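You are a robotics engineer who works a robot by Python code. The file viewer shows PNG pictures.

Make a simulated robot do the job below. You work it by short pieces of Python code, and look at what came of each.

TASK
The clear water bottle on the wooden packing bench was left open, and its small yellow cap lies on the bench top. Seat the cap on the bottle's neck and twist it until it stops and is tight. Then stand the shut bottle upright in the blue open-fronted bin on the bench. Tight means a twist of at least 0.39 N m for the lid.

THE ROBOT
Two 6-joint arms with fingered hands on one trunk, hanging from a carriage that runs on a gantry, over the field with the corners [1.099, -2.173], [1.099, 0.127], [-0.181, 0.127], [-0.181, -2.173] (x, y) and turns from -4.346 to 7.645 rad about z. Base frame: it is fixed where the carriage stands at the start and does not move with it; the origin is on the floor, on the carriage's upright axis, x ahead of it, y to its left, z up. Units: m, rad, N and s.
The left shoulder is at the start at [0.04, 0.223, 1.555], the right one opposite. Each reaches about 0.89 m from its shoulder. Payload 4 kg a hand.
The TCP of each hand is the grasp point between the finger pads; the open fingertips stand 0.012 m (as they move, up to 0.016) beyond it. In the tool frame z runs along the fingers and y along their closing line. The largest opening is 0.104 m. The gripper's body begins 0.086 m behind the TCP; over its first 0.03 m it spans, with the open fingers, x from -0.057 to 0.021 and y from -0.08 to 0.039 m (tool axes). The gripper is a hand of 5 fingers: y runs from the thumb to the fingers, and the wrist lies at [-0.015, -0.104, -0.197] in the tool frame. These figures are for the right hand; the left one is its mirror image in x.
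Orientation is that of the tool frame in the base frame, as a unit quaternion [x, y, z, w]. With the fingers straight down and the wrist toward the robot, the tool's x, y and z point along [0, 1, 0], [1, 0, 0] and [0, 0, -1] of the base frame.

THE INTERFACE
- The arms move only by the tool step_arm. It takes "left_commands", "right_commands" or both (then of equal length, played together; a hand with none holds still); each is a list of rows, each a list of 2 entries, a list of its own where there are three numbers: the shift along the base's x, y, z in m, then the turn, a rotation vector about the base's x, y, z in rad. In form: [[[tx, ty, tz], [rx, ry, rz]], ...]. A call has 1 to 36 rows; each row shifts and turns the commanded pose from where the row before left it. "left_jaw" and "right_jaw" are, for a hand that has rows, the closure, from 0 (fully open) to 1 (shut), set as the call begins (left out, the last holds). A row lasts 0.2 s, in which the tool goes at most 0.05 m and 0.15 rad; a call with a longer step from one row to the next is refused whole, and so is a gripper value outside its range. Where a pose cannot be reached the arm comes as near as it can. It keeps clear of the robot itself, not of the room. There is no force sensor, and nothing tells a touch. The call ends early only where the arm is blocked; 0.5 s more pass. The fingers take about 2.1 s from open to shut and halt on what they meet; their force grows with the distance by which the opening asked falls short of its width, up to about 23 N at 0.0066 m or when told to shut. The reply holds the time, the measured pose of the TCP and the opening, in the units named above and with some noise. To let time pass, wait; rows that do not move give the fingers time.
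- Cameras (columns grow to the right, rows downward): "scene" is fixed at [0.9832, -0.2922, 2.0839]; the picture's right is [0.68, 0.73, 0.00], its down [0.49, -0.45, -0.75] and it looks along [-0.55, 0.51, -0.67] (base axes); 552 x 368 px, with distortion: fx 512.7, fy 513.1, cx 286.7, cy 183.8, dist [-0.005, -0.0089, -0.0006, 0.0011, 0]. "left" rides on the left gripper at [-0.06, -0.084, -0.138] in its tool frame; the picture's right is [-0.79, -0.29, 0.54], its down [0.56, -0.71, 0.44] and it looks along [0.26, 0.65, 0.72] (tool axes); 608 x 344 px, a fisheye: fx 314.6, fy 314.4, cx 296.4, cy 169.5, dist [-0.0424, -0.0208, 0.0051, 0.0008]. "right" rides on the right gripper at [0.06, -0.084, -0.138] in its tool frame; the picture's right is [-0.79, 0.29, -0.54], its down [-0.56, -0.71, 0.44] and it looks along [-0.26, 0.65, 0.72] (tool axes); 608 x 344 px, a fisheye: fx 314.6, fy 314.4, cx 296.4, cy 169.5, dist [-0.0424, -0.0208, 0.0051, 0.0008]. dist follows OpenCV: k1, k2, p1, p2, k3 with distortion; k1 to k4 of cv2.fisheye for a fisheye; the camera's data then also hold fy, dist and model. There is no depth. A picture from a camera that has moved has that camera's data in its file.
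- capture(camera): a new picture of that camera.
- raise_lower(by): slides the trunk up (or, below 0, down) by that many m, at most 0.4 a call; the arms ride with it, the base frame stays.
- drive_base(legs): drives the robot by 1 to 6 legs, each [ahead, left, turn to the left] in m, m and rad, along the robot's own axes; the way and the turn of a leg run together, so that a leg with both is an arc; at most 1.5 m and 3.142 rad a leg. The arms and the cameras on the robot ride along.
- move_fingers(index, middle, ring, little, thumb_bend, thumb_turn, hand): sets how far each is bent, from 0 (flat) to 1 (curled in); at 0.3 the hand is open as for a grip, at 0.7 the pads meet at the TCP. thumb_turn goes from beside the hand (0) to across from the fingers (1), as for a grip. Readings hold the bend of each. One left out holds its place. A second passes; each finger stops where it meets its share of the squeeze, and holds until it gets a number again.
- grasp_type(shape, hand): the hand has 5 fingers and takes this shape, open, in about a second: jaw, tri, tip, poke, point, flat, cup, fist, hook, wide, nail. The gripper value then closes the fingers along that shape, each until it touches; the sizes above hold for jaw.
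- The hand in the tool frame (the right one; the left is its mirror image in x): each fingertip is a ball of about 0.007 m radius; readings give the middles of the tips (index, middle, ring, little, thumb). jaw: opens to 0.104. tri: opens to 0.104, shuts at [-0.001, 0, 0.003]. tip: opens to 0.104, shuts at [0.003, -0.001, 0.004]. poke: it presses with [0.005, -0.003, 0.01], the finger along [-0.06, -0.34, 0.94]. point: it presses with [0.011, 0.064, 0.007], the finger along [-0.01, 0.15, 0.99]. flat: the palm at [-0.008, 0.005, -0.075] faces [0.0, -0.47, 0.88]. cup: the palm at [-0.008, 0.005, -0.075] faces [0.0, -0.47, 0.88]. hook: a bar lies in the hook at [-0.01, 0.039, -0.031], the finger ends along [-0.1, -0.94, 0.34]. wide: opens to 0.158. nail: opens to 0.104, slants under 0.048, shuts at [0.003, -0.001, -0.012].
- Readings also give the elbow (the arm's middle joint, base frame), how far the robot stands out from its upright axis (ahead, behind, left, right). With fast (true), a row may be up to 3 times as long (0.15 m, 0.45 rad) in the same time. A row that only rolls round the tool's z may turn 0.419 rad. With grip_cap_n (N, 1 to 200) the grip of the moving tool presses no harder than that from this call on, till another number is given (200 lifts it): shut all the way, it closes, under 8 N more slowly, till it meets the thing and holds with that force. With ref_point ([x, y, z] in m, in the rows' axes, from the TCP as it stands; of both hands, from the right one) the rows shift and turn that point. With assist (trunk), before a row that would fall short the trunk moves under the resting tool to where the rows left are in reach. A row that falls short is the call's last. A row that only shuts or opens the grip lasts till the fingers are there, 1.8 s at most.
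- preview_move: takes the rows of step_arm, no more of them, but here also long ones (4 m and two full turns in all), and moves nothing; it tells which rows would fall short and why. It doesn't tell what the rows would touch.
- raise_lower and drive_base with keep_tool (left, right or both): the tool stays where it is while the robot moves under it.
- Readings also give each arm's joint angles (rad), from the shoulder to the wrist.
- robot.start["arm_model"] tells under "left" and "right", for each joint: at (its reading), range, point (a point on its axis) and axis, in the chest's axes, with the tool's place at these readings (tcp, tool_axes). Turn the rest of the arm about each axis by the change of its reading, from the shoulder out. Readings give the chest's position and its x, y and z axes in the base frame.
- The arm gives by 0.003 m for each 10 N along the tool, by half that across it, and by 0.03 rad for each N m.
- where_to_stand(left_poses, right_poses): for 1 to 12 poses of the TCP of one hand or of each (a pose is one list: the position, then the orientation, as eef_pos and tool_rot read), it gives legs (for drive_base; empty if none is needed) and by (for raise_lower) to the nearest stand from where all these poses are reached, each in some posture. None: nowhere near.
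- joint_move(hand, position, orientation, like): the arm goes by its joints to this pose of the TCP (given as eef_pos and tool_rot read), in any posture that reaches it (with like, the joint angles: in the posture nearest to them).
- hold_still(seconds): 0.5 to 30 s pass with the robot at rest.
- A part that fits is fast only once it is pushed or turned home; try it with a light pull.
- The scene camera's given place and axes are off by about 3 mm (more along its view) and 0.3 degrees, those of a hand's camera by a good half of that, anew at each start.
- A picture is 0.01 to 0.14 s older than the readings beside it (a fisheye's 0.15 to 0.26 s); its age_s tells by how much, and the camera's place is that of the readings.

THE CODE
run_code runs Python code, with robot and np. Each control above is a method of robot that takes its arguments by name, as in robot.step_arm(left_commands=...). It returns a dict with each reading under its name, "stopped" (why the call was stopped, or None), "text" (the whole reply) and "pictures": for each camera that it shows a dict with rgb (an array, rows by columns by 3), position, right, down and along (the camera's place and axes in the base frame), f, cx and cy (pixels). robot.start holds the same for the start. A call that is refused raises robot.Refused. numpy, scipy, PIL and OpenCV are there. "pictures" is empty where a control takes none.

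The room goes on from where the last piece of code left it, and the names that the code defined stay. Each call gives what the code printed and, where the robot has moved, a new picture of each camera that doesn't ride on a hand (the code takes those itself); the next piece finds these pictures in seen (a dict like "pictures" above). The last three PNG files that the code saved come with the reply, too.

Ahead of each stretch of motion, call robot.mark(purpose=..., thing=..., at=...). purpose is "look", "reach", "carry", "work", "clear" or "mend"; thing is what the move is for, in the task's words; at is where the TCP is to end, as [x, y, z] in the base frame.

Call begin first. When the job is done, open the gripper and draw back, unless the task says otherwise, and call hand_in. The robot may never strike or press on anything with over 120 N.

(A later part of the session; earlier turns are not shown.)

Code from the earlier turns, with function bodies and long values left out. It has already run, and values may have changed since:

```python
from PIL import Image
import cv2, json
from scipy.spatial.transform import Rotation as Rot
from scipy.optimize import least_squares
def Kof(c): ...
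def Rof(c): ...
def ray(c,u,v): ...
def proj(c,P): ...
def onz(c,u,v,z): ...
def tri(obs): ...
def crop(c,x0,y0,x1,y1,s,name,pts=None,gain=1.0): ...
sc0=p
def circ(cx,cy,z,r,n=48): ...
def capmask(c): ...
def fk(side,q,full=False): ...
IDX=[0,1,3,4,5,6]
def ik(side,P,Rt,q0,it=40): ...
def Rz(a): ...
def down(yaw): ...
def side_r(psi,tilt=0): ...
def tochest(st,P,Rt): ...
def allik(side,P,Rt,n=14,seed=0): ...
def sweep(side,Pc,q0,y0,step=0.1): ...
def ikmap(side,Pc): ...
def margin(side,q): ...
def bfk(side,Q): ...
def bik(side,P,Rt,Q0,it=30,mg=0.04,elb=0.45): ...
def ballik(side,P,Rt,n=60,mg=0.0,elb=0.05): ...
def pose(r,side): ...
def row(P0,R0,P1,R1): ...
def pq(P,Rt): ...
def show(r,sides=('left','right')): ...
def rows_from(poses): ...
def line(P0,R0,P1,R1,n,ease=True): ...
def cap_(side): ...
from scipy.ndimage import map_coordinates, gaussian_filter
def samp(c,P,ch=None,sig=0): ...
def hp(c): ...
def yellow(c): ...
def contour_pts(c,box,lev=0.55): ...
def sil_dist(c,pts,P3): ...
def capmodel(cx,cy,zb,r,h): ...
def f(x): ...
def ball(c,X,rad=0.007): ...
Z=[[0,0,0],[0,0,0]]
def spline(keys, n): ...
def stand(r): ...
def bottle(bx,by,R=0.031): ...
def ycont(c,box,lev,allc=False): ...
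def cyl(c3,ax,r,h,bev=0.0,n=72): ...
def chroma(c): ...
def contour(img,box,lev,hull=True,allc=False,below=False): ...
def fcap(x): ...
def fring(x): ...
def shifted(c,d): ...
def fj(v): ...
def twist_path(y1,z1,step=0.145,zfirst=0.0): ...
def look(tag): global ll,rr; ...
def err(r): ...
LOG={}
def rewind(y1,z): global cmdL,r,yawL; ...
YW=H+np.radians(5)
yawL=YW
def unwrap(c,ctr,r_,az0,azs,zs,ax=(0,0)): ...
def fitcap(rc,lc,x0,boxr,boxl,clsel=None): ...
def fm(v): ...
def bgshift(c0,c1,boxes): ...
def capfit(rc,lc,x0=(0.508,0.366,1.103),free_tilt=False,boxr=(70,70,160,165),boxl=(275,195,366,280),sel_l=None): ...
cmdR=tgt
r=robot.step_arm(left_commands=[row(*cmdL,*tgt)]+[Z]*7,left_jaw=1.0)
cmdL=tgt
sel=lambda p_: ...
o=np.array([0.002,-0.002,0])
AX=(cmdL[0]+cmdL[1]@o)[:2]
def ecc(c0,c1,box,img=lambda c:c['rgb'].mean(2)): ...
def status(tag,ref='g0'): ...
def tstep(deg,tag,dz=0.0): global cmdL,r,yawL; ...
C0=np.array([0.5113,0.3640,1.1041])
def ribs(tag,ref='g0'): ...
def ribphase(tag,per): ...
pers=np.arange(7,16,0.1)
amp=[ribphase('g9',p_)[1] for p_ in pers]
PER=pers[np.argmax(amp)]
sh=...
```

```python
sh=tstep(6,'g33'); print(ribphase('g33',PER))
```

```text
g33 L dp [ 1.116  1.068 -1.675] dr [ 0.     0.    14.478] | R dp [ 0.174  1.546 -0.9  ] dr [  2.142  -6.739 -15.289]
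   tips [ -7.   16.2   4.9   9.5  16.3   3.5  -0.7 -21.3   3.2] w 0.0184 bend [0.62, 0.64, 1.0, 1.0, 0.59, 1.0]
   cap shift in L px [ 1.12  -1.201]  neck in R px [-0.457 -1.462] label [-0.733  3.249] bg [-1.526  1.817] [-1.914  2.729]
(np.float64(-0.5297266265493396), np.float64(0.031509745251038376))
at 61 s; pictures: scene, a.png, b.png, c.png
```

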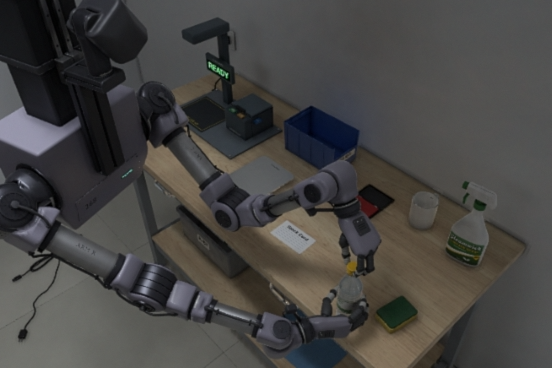

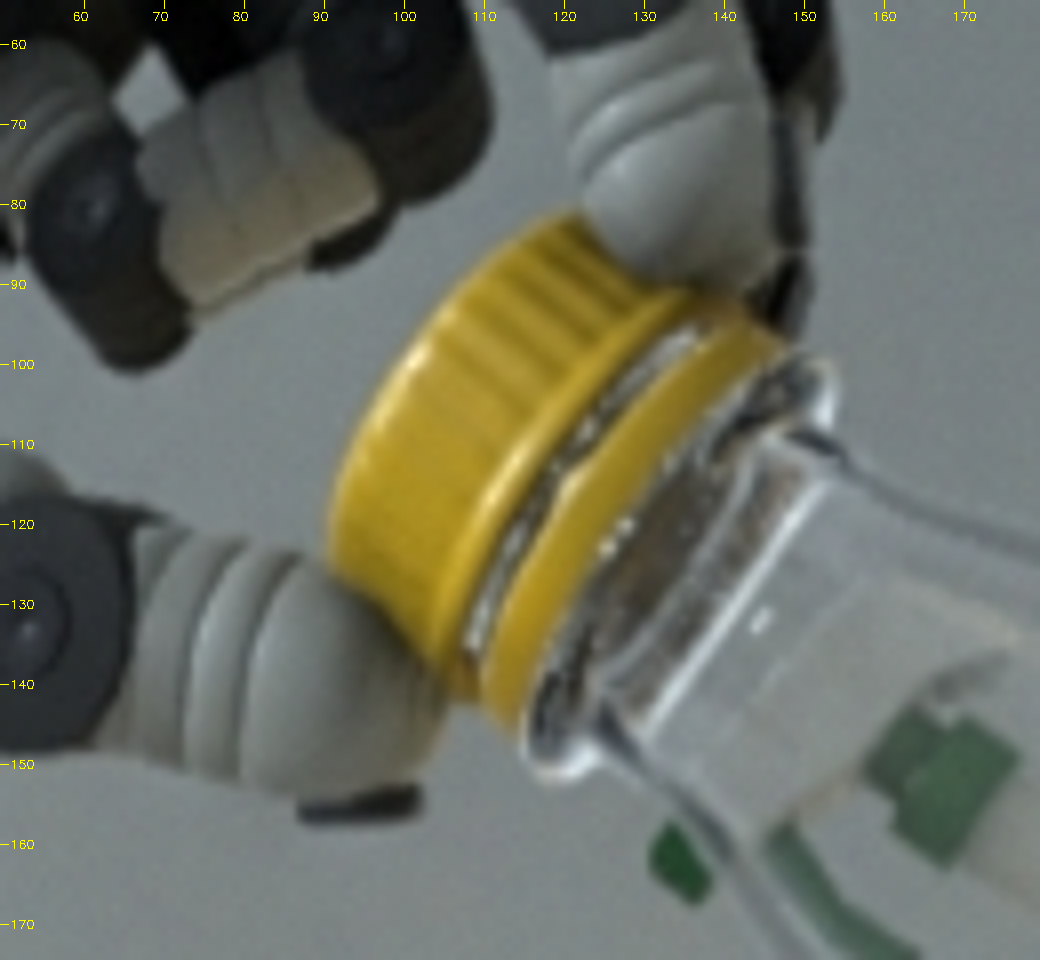

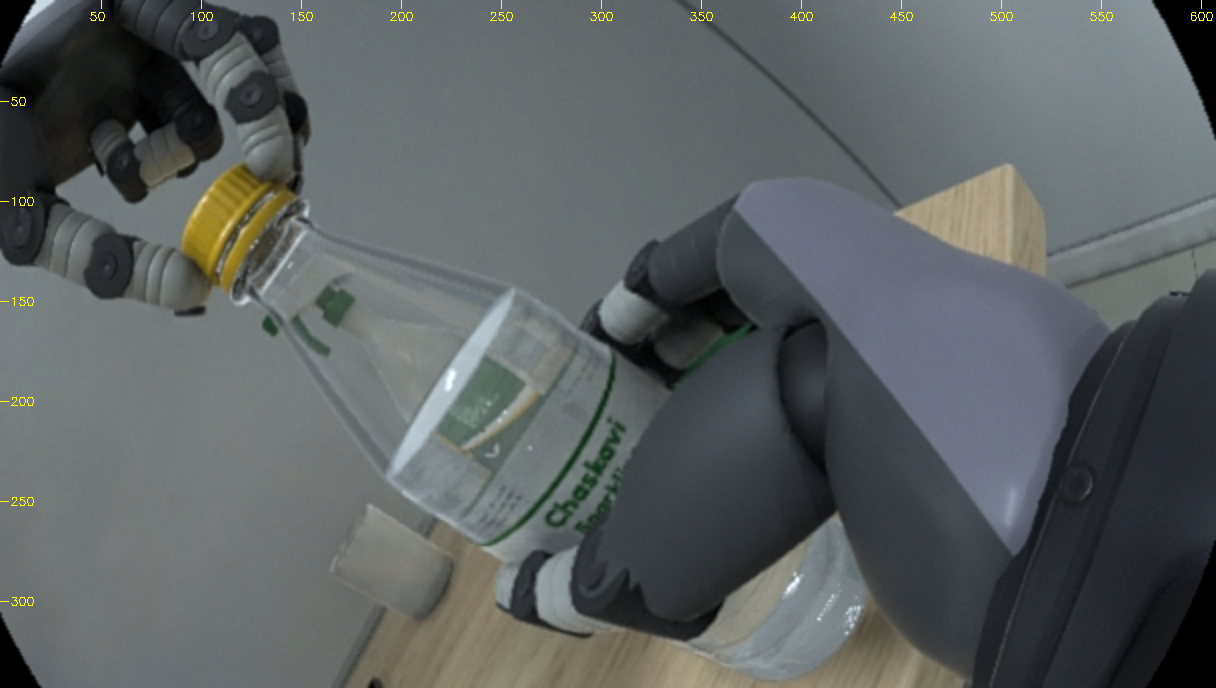

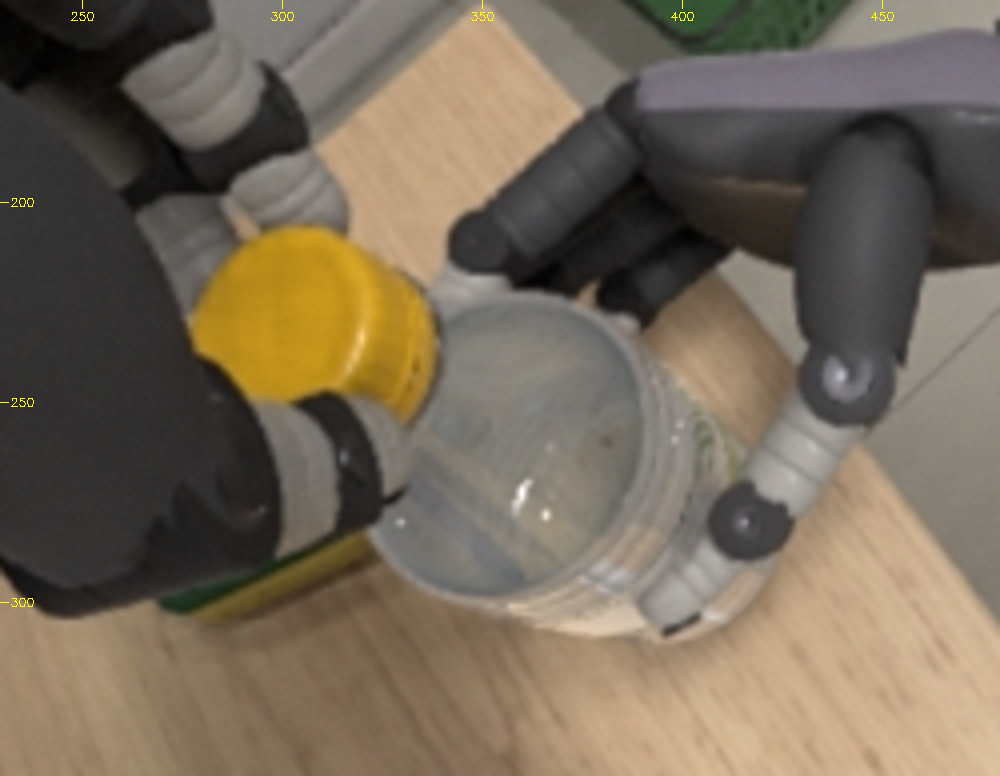

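```python
o=o+np.array([0.0006,0,0])
sh=tstep(6,'g39'); print(ribphase('g39',PER))
if sh[0]<2.2 and sh[1]>-2.6:
    o=o+np.array([0.0006,0,0])
    sh=tstep(6,'g45'); print(ribphase('g45',PER))
```

```text
g39 L dp [1.032 0.402 0.525] dr [-1.181 -8.402 15.458] | R dp [1.174 1.646 0.1  ] dr [  0.499  -9.042 -15.289]
   tips [ -7.   16.2   4.9   9.6  16.6   2.9  -0.7 -21.3   3.2] w 0.0184 bend [0.61, 0.64, 1.0, 1.0, 0.59, 1.0]
   cap shift in L px [ 2.028 -1.747]  neck in R px [-1.071 -1.976] label [-0.576  4.839] bg [-1.624  2.245] [-2.16   3.253]
(np.float64(-4.260428400767354), np.float64(0.035586259049303404))
g45 L dp [ 1.482 -0.032 -2.475] dr [-1.08  -5.554  6.934] | R dp [-2.626  0.546  1.9  ] dr [  4.776 -10.358  -7.071]
   tips [ -7.1  15.5   2.8   9.2  10.8   2.2  12.6 -12.8   0.4] w 0.0164 bend [0.63, 0.69, 1.0, 1.0, 0.62, 1.0]
   cap shift in L px [ 6.174 -4.446]  neck in R px [-2.539 -1.958] label [69.291 21.477] bg [-0.943  2.302] [-1.128  2.253]
(np.float64(-4.710626513985216), np.float64(0.030598006266283947))
at 62 s; pictures: scene, a.png, b.png, c.png
```

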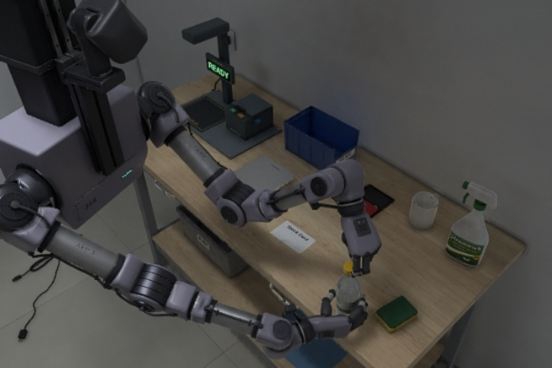

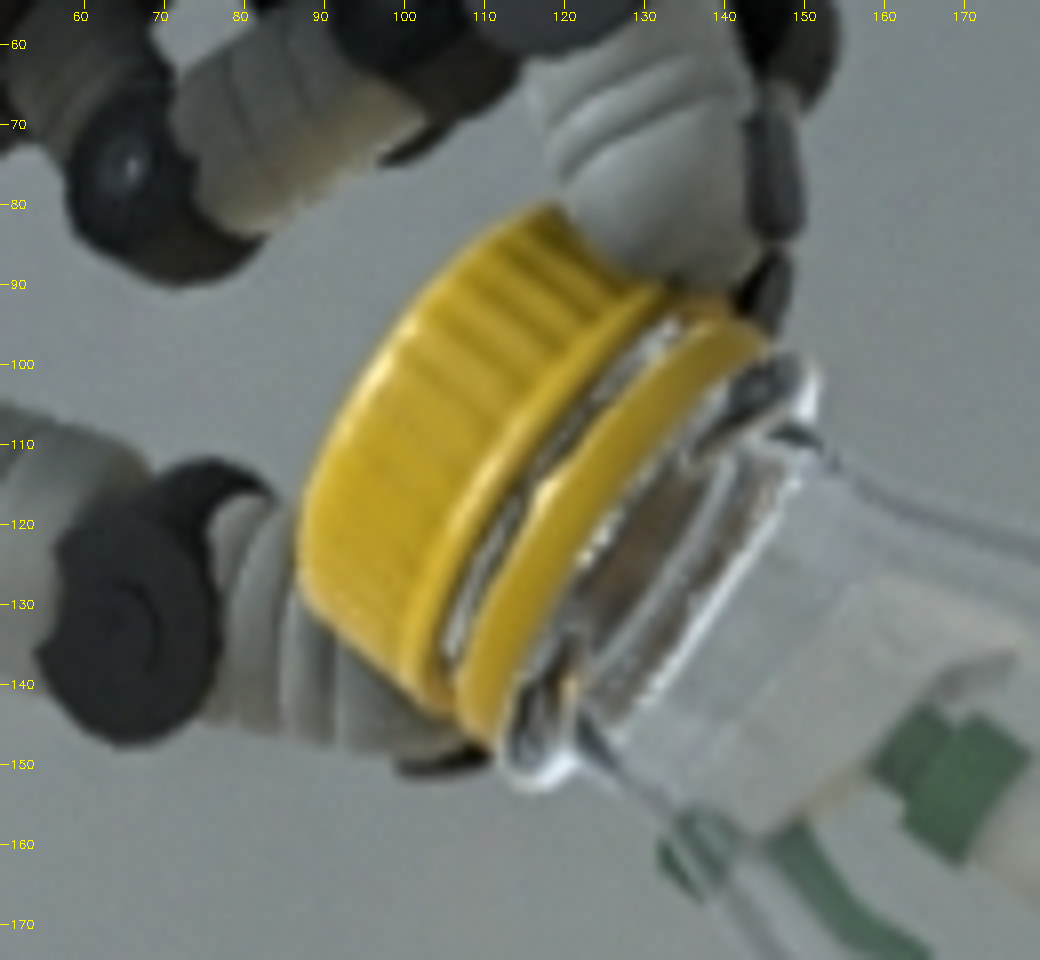

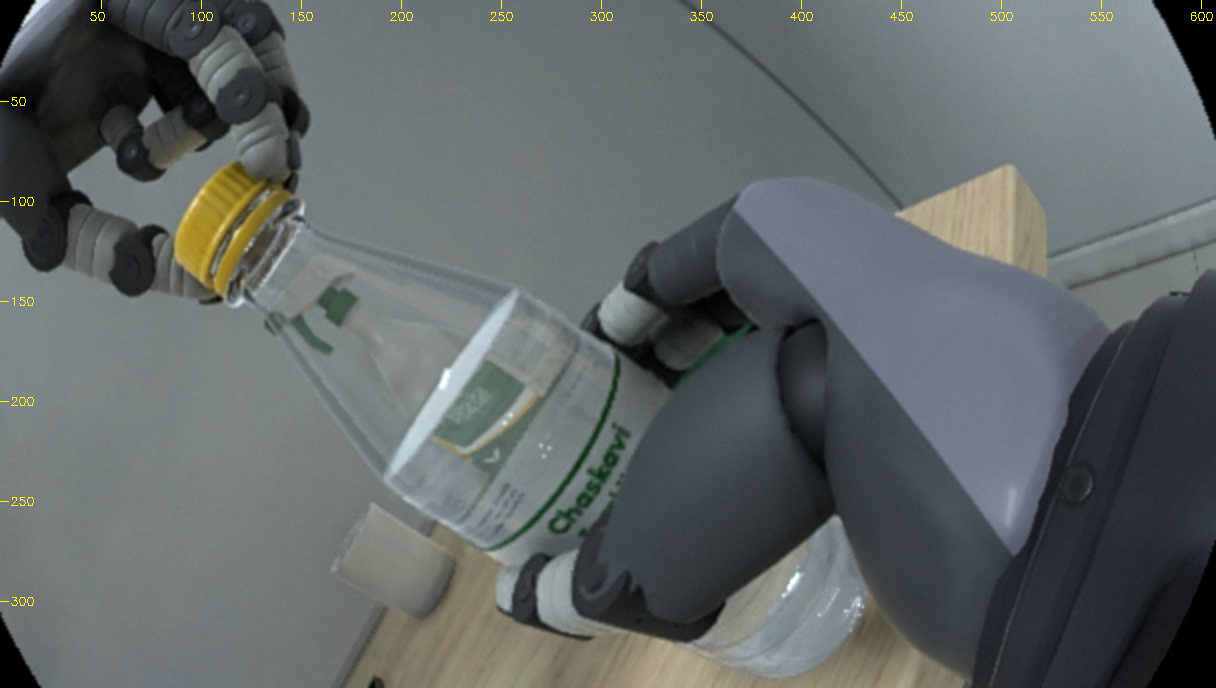

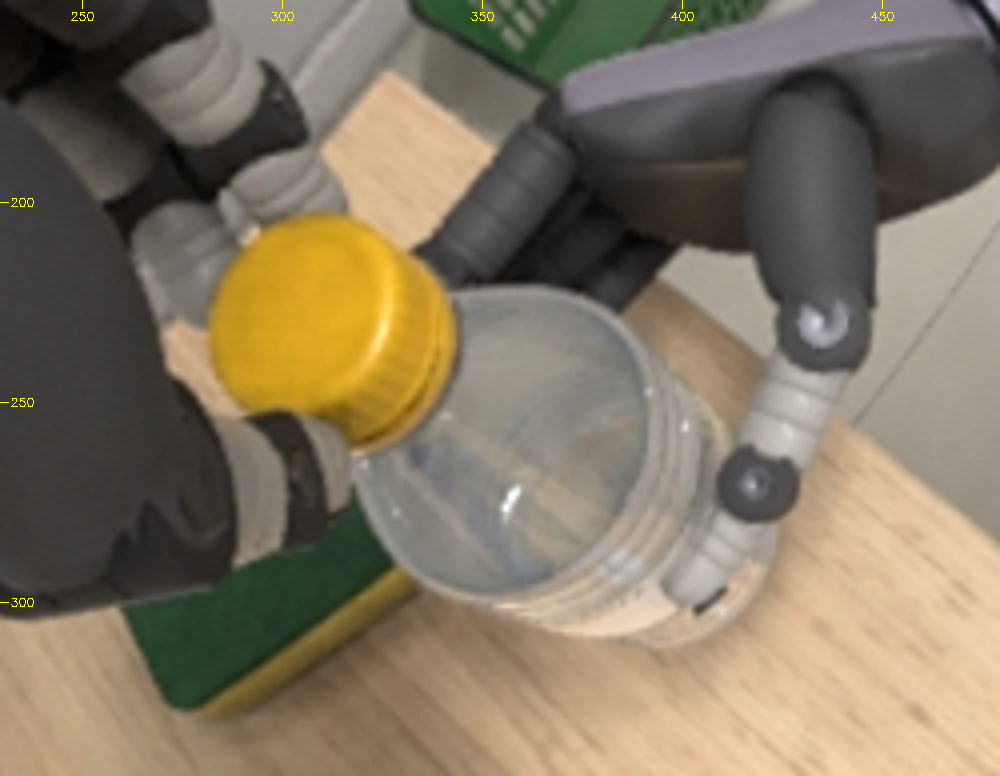

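```python
robot.mark(purpose='work',thing='yellow cap',at=list(map(float,cmdL[0])))
r=robot.step_arm(left_commands=[Z],left_jaw=0.53); look('rel'); status('rel'); print(ribphase('rel',PER))
for t in ('g0','g9','g15','g21','g27','g33','g39','g45','rel'):
    rd=LOG[t][2]; print(t,'R dq',(np.array(rd['right_joint angles'])-LOG['g0'][2]['right_joint angles'])[IDX]*1e3,' L q',rd['left_joint angles'])
Pq,Rq,pts,axs=fk('right',np.array(r['right_joint angles']),True)
print('axis z comps',axs[IDX,2]); print('lever',np.array([np.cross(axs[i],Pq-pts[i]) for i in IDX]))
```

```text
rel L dp [ 0.182 -1.532 -0.875] dr [-1.658 -1.118  4.156] | R dp [ 0.174  1.146 -0.1  ] dr [ 2.963 -5.588  1.973]
   tips [ -8.   31.8   4.2  10.2  31.3   4.3   0.  -32.3   3.2] w 0.049 bend [0.51, 0.51, 0.95, 0.96, 0.5, 1.0]
   cap shift in L px [-0.755 -5.422]  neck in R px [-1.539 -1.899] label [2.43  0.157] bg [0.226 0.217] [ 0.125 -0.381]
(np.float64(-1.612510861764496), np.float64(0.03327580147880722))
g0 R dq [0. 0. 0. 0. 0. 0.]  L q [0.773, -0.267, 0.0, 1.489, -0.318, -1.621, 0.093]
g9 R dq [-4. -1.  5. -3.  2.  2.]  L q [0.778, -0.232, 0.0, 1.51, -0.192, -1.644, -0.037]
g15 R dq [-5. -1.  9. -3.  5.  2.]  L q [0.78, -0.208, 0.0, 1.522, -0.108, -1.658, -0.117]
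g21 R dq [-9. -5. 14. -7. 11.  2.]  L q [0.785, -0.182, 0.0, 1.525, -0.026, -1.677, -0.194]
g27 R dq [-9. -5. 14. -7. 12.  4.]  L q [0.796, -0.152, 0.0, 1.52, 0.068, -1.698, -0.269]
g33 R dq [-9. -5. 16. -8. 14.  4.]  L q [0.81, -0.122, 0.0, 1.508, 0.162, -1.719, -0.339]
g39 R dq [-11.  -5.  19. -10.  16.   4.]  L q [0.819, -0.099, 0.0, 1.501, 0.244, -1.738, -0.412]
g45 R dq [-11.  -3.  17.  -7.   4.   0.]  L q [0.836, -0.073, 0.0, 1.475, 0.332, -1.763, -0.49]
rel R dq [ 2.  0. -2.  0. -2.  0.]  L q [0.838, -0.073, 0.0, 1.477, 0.333, -1.768, -0.494]
axis z comps [ 0.    -0.672 -0.231 -0.186 -0.956  0.005]
lever [[ 0.352  0.     0.614]
 [ 0.27  -0.673 -0.298]
 [ 0.192 -0.059  0.415]
 [ 0.028  0.025  0.177]
 [ 0.193 -0.093 -0.065]
 [ 0.012 -0.009  0.035]]
at 64 s; pictures: scene, a.png, b.png, c.png
```

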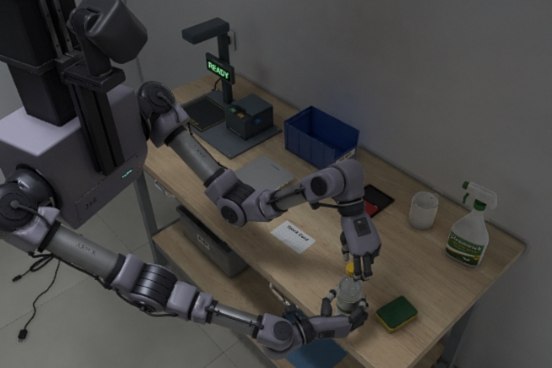

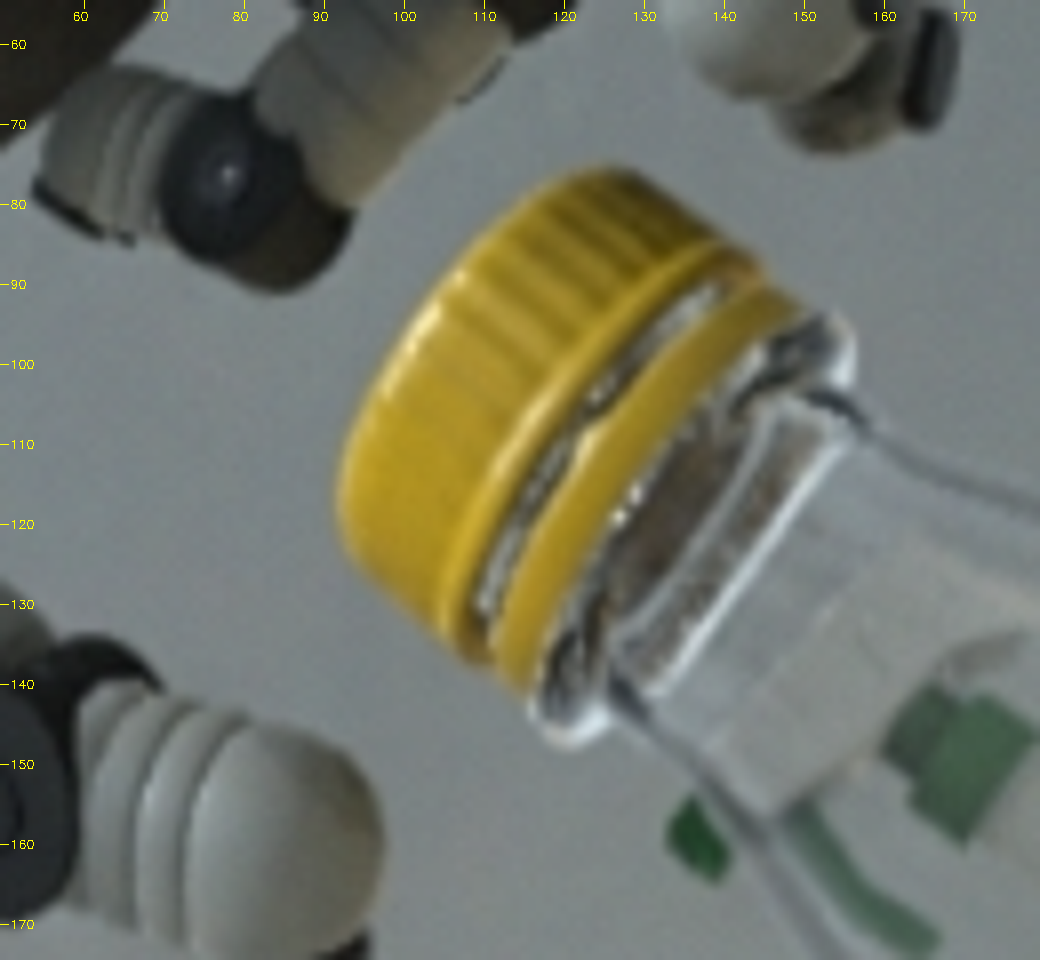

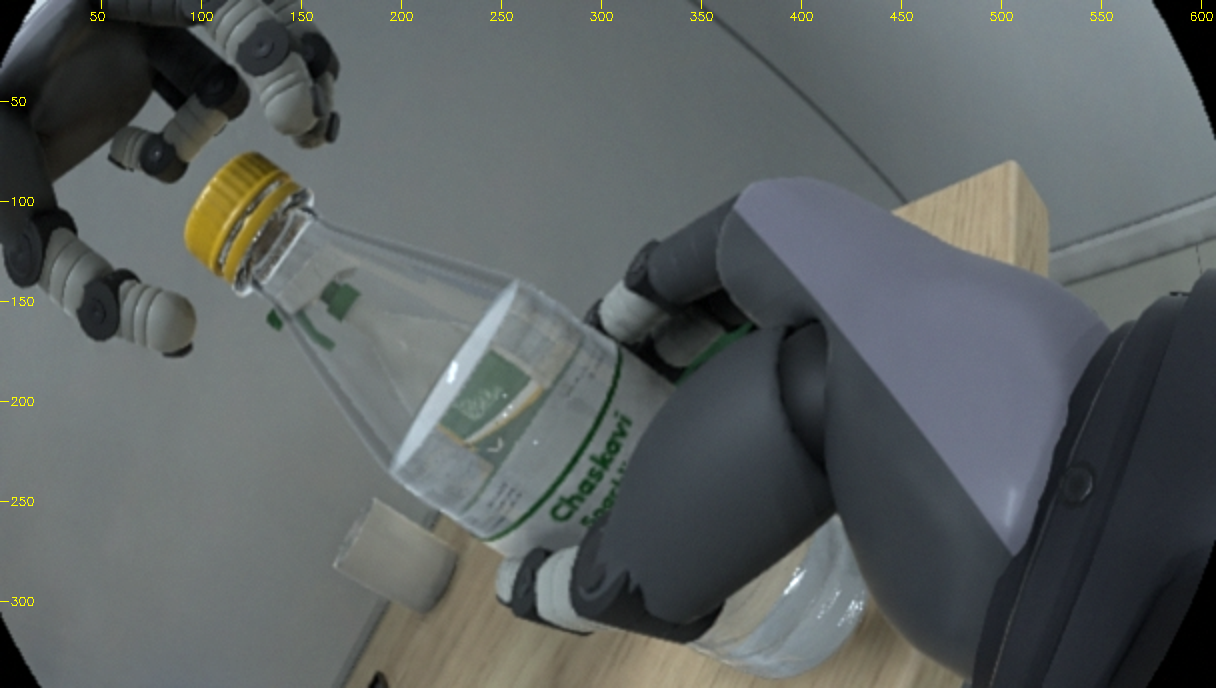

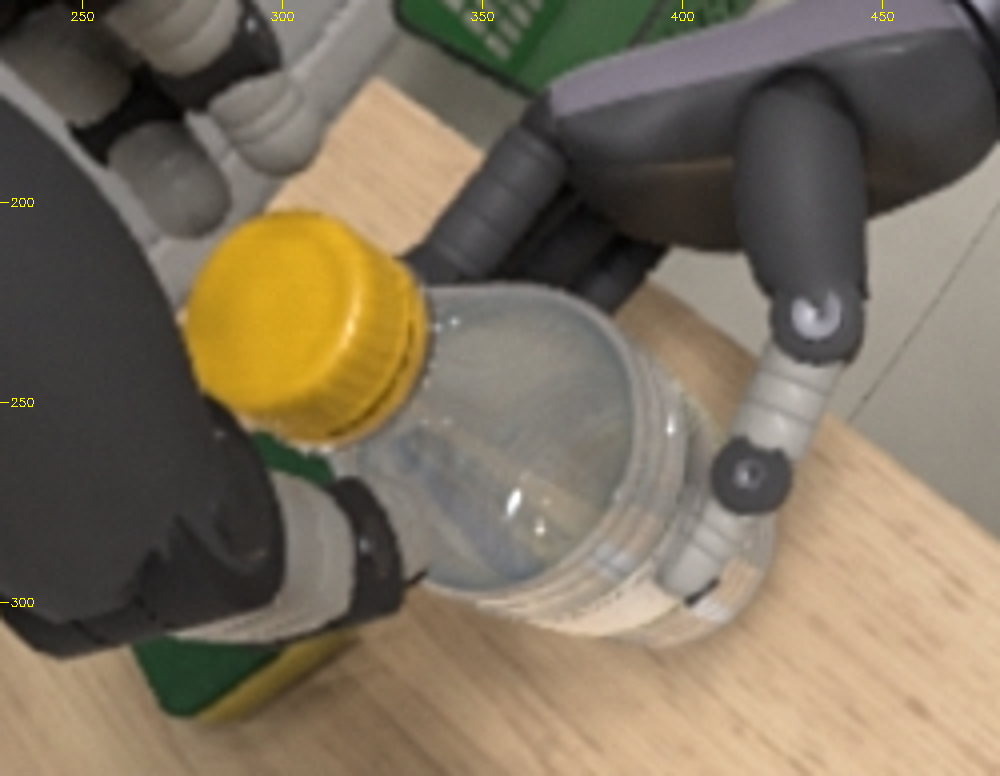

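```python
def moved(c,P,d):
    c2=dict(c); Rm=Rot.from_rotvec(d[3:]).as_matrix(); c2['position']=P+Rm@(c['position']-P)+d[:3]
    for k in ('right','down','along'): c2[k]=Rm@c[k]
    return c2
def rays(c,uv):
    n=cv2.fisheye.undistortPoints(np.array(uv,float).reshape(-1,1,2),Kof(c),np.array(c['dist']))[:,0]; d=np.c_[n,np.ones(len(n))]@Rof(c).T; return d/np.linalg.norm(d,axis=1)[:,None]
def relpose(ta,tb,show_=False):
    la,lb=LOG[ta][1],LOG[tb][1]; Pb=pose(LOG[tb][2],'left')[0]
    # warp b into a's view (as if far away + bench plane) and track corners
    ga=cv2.cvtColor(la['rgb'],cv2.COLOR_RGB2GRAY); gb=cv2.cvtColor(lb['rgb'],cv2.COLOR_RGB2GRAY)
    U,V=np.meshgrid(np.arange(608),np.arange(344)); D=rays(la,np.c_[U.ravel(),V.ravel()])
    def hit(D):
        t=np.where(D[:,2]<-0.05,(0.9-la['position'][2])/D[:,2],9); X=la['position']+D*t[:,None]; onb=(X[:,0]<0.705)&(X[:,1]>0.31)&(X[:,1]<0.95)
        t2=np.where(D[:,2]<-0.05,(0.0-la['position'][2])/D[:,2],3); X2=la['position']+D*np.minimum(t2,3)[:,None]
        return np.where(onb[:,None],X,X2),onb
    X,onb=hit(D); m=proj(lb,X).astype(np.float32).reshape(344,608,2); wb=cv2.remap(gb,m[...,0],m[...,1],cv2.INTER_CUBIC)
    return ga,wb,X.reshape(344,608,3),m
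ga,wb,X,m=relpose('g0','g39'); Image.fromarray(np.vstack([ga,wb])).resize((1216,1376)).save('a.png')
for t in ('g0','g9','g15','g21','g27','g33','g39','g45','rel'):
    rd=LOG[t][2]; Pq,Rq=fk('left',np.array(rd['left_joint angles'])); deg=45 if t=='rel' else int(t[1:])
    Rw=Rz(stand(rd)[2])@Rq; print(t,Rot.from_matrix(Rw@down(YW-np.radians(deg)).T).as_rotvec()*1e3)
```

```text
g0 [-1.788 -1.747  4.012]
g9 [1.673 0.316 4.045]
g15 [ 3.874 -3.621  7.342]
g21 [ 7.329 -0.953 12.686]
g27 [ 5.118 -0.731 11.913]
g33 [-0.091 -0.789 13.608]
g39 [-0.203 -6.471 16.365]
g45 [-3.157 -1.986 10.371]
rel [-0.62  -2.145  5.171]
at 64 s; pictures: a.png
```

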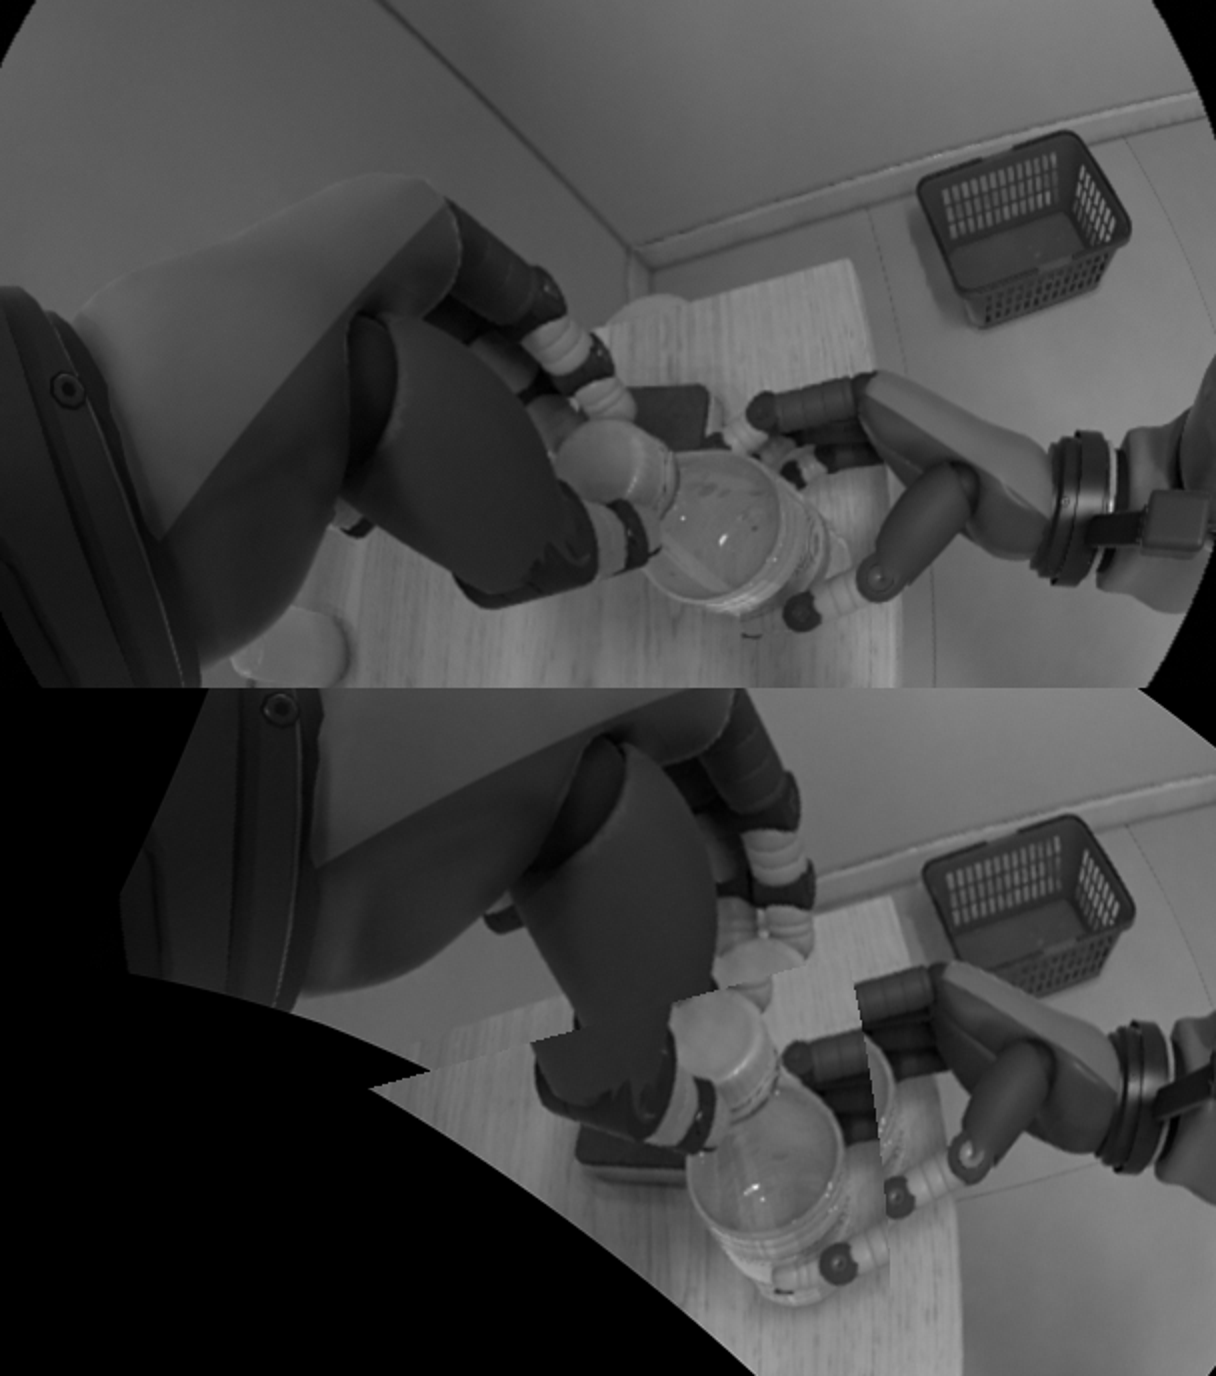

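```python
v=capfit(rr,ll,x0=(0.513,0.364,1.104),sel_l=lambda p_:(p_[:,1]<240)&(p_[:,0]>282)|(p_[:,0]>325))
P,Rt=pose(r,'left'); ct=Rt.T@(v[:3]-v[5:8]-P); print('cap in left tool',np.round(ct*1000,1))
vg=capfit(*LOG['g0'][:2],x0=(0.511,0.364,1.104),sel_l=sel); Pg,Rg=pose(LOG['g0'][2],'left'); print('g0 cap in tool',np.round(1000*Rg.T@(vg[:3]-vg[5:8]-Pg),1),'cap move since g0',(v[:3]-vg[:3])*1e3)
print('AX',AX, 'g0 TCP',Pg)
for nm,(u_,v_) in dict(post=(228,101),).items(): print(nm,onz(sc0,u_,v_,0.91))
pb=onz(sc0,228,101,0.91)
for z in (1.2,1.3,1.35,1.4): print(z,proj(sc0,[[pb[0],pb[1],z]]),onz(sc0,186,36,z),onz(sc0,234,84,z-0.2))
```

```text
capfit [ 513.7  360.6 1106.3   -0.     0.    -2.6    3.8    4.5] 0.3151313302452271
cap in left tool [ 4.   6.2 12.3]
capfit [ 510.7  363.6 1103.7    0.     0.    -0.6    0.9    0.3] 0.2850060968915802
g0 cap in tool [ 1.8  1.2 10.9] cap move since g0 [ 3.019 -2.942  2.612]
AX [0.508 0.361] g0 TCP [0.511 0.361 1.114]
post [-0.529  0.778  0.91 ]
1.2 [[222.248  36.217]] [-0.625  0.677  1.2  ] [-0.496  0.792  1.   ]
1.3 [[220.006  10.818]] [-0.443  0.568  1.3  ] [-0.36   0.692  1.1  ]
1.35 [[218.828  -2.557]] [-0.352  0.513  1.35 ] [-0.291  0.642  1.15 ]
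1.4 [[217.609 -16.414]] [-0.261  0.458  1.4  ] [-0.223  0.592  1.2  ]
at 64 s; pictures: none, as the robot has not moved
```

```python
def capintool(lc,rd,zt,selp):
    # cap bottom centre in the left tool frame from the left picture alone, its tool z given
    P,Rt=pose(rd,'left'); pl=ycont(lc,(268,190,350,275),0.66); pl=pl[selp(pl)]
    def f(v):
        c3=P+Rt@np.array([v[0],v[1],zt]); return sil_dist(lc,pl,np.vstack([cyl(c3,(0,0),0.0152,0.013,0.0012),cyl(c3-[0,0,0.005],(0,0),0.015,0.003)]))
    s=least_squares(f,[0,0],loss='soft_l1',f_scale=0.4,x_scale=0.001); return s.x,np.abs(s.fun).mean()
selo=lambda p_:(p_[:,1]<236)&(p_[:,0]>282)|(p_[:,0]>325)
selc=lambda p_:(p_[:,1]<234)&(p_[:,0]>282)|(p_[:,0]>331)
for t,s_ in (('t180',selc),('open1',selo),('t270',selc),('u0',selo),('g0',selc),('g21',selc),('g39',selc),('rel',selo)):
    rd=LOG[t][2]; zt=rd['left_eef_pos'][2]-(1.1040 if t in('t180','open1') else 1.1032)
    c_,e_=capintool(LOG[t][1],rd,zt,s_); P,Rt=pose(rd,'left'); print(t,np.round(c_*1e3,1),round(zt*1e3,1),round(e_,2),'world',(P+Rt@np.r_[c_,zt])*1e3)
Y2=np.radians(15)
rd=LOG['rel'][2]; P,Rt=pose(rd,'left'); c_,_=capintool(LOG['rel'][1],rd,P[2]-1.1035,selo)
bias=np.array([0.0,0.003,0]); Cw=P+Rt@(np.r_[c_,0]-bias)
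tgt=(np.r_[Cw[:2],1.1147]-down(Y2)@np.array([0.0032,-0.0015,0]),down(Y2)); print(tgt[0],cmdL[0])
path=line(*cmdL,*tgt,5)
r=robot.step_arm(left_commands=rows_from(path)); cmdL=tgt; yawL=Y2; err(r); look('u2')
P,Rt=pose(r,'left'); print(P,capintool(ll,r,P[2]-1.1035,selo))
```

```text
t180 [0.9 1.7] 11.5 0.3 world [ 504.829  360.626 1104.02 ]
open1 [1.6 1. ] 10.8 0.28 world [ 502.139  364.295 1104.002]
t270 [-3.2  3.7] 9.4 0.47 world [ 508.167  361.18  1103.184]
u0 [ 0.3 -1. ] 8.9 0.37 world [ 511.914  362.929 1103.2  ]
g0 [1.9 1.3] 11.1 0.26 world [ 511.423  362.81  1103.197]
g21 [2.5 1.8] 10.3 0.2 world [ 512.3    361.925 1103.226]
g39 [1.  1.2] 12.3 0.24 world [ 511.938  358.662 1103.212]
rel [3.6 5.3] 10.9 0.22 world [ 515.301  356.766 1103.205]
[0.515 0.355 1.115] [0.509 0.357 1.115]
pos err mm [0.732 1.016 0.4  ] rot err mrad [ 1.586 -1.217  7.601]
R pos err mm [ 0.174  0.946 -0.1  ] rot err mrad [ 2.963 -5.588  1.973]
[0.515 0.356 1.115] (array([0.003, 0.001]), np.float64(0.3462011935833518))
at 66 s; pictures: scene, a.png, b.png, c.png
```

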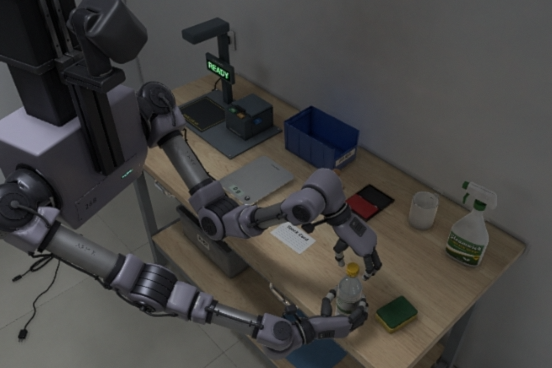

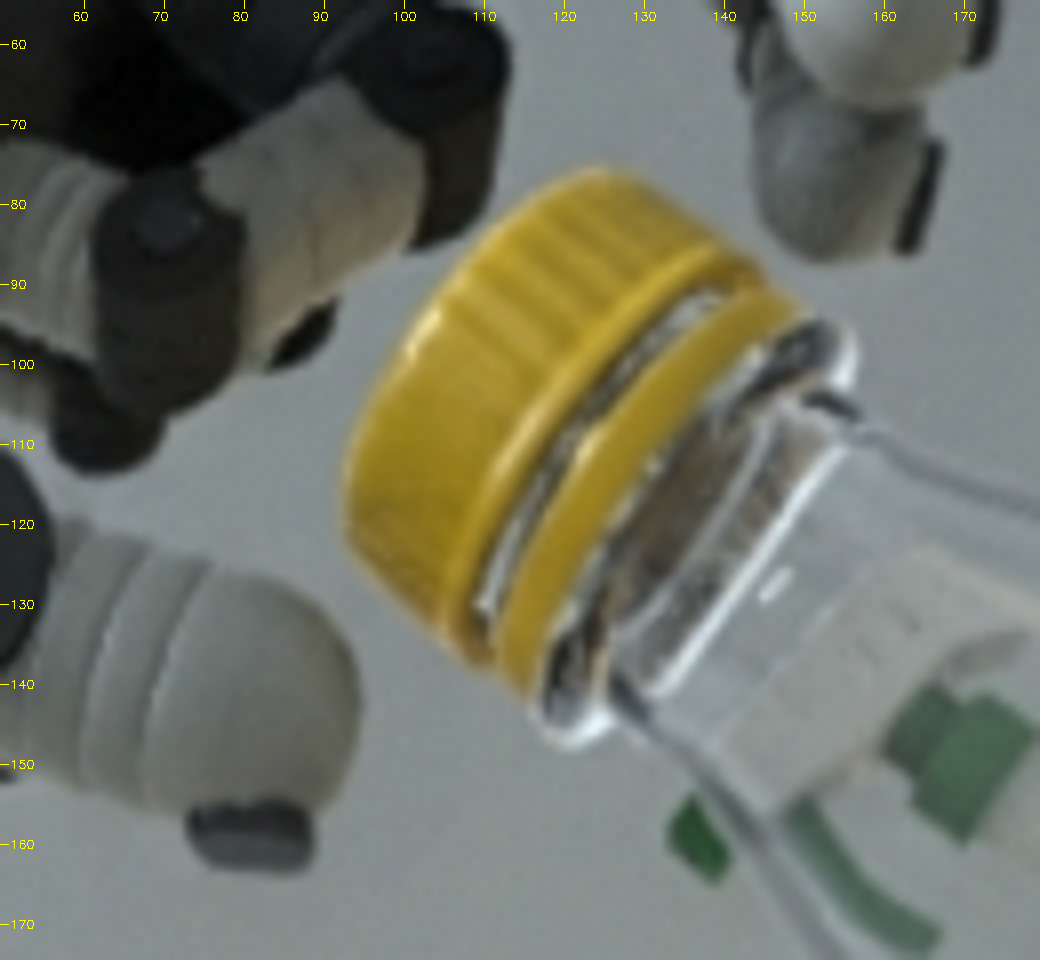

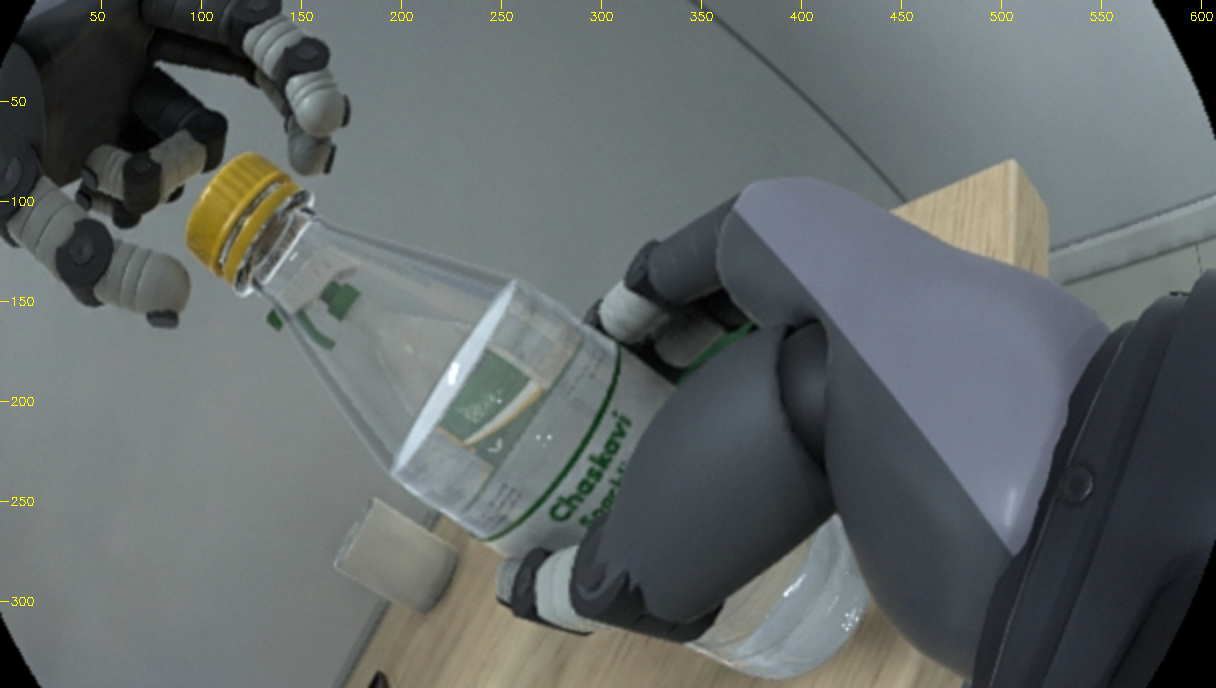

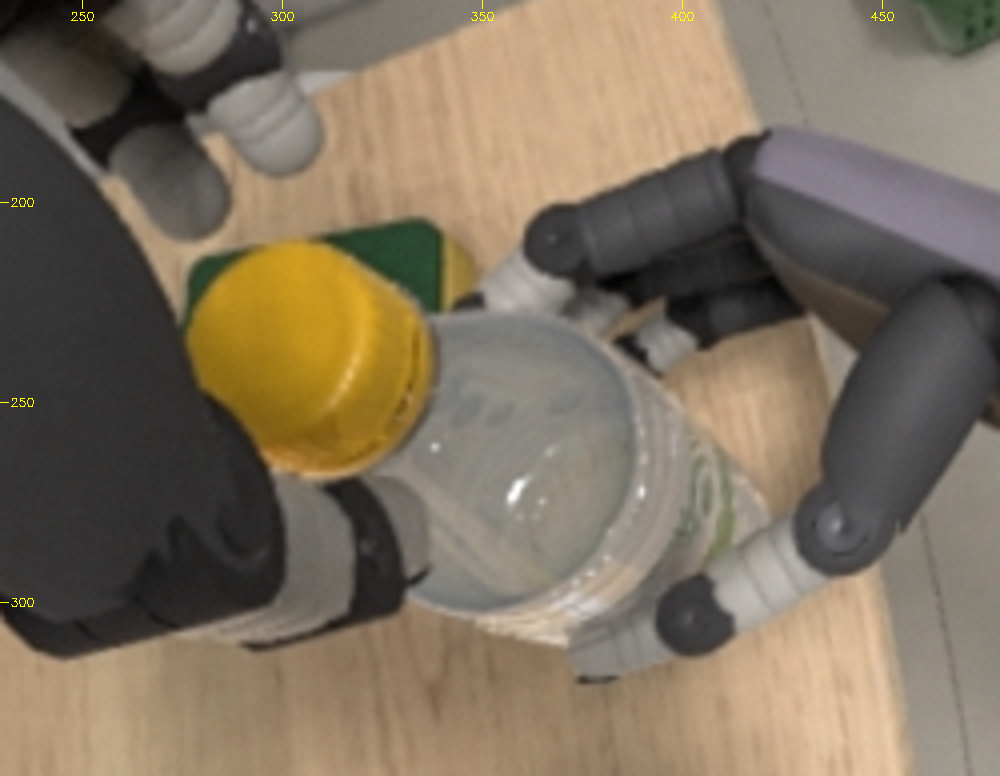

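```python
tgt=(cmdL[0]+cmdL[1]@np.array([-0.0007,-0.0004,0]),cmdL[1])
robot.mark(purpose='work',thing='yellow cap',at=list(map(float,tgt[0])))
r=robot.step_arm(left_commands=[row(*cmdL,*tgt)]+[Z]*6,left_jaw=1.0); cmdL=tgt; look('h0')
o=np.array([0.003,-0.002,0]); AX=(cmdL[0]+cmdL[1]@o)[:2]
C0=np.array([0.5135,0.3605,1.1050])
def hstep(deg,tag):
    global r,cmdL,yawL
    y1=yawL-np.radians(deg); path=twist_path(y1,cmdL[0][2],step=0.1)
    r=robot.step_arm(left_commands=rows_from(path)); cmdL=path[-1]; yawL=y1; look(tag); return hstat(tag)
def hstat(tag):
    status(tag,'h0'); rd=LOG[tag][2]; c_,e_=capintool(LOG[tag][1],rd,0.011,selc)
    a,g=ribs(tag,'h0'); w=np.hanning(len(a)); z=(g*w*np.exp(-2j*np.pi*a/PER)).sum()/w.sum()
    dq=(np.array(rd['right_joint angles'])-LOG['h0'][2]['right_joint angles'])[IDX]
    print('   cap in tool',np.round(c_*1e3,1),'rib',round(-np.angle(z)/2/np.pi*PER,2),'R yaw by joints',round(float(dq@axs[IDX,2])*1e3,1)); return c_
hstat('h0'); c_=hstep(24,'h24')
```

```text
h0 L dp [0.037 1.595 0.3  ] dr [ 2.805  0.369 -0.809] | R dp [-1.326  0.246 -0.4  ] dr [ 1.811 -4.765  0.821]
   tips [ -7.3  13.7   2.9   9.5  16.7   3.1  -0.1 -22.8   2.9] w 0.0221 bend [0.65, 0.63, 1.0, 1.0, 0.58, 1.0]
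   cap shift in L px [-0.159 -0.032]  neck in R px [-0.087  0.102] label [0.003 0.015] bg [0.007 0.01 ] [-0.019 -0.046]
   cap in tool [4.5 0.1] rib 3.83 R yaw by joints 0.0
h24 L dp [ 2.239  0.791 -0.4  ] dr [ 5.637 -0.444  8.523] | R dp [-1.026  0.046 -0.6  ] dr [  2.141  -6.737 -11.341]
   tips [ -6.4  15.5   3.7  10.3  15.4   3.3  -4.7 -21.2   3. ] w 0.0194 bend [0.65, 0.64, 1.0, 1.0, 0.59, 0.97]
   cap shift in L px [ 3.007 -1.051]  neck in R px [-0.889  0.34 ] label [-0.994  2.761] bg [-1.393  1.479] [-1.501  2.549]
   cap in tool [ 3.1 -1.6] rib 2.18 R yaw by joints -13.1
at 70 s; pictures: scene, a.png, b.png, c.png
```

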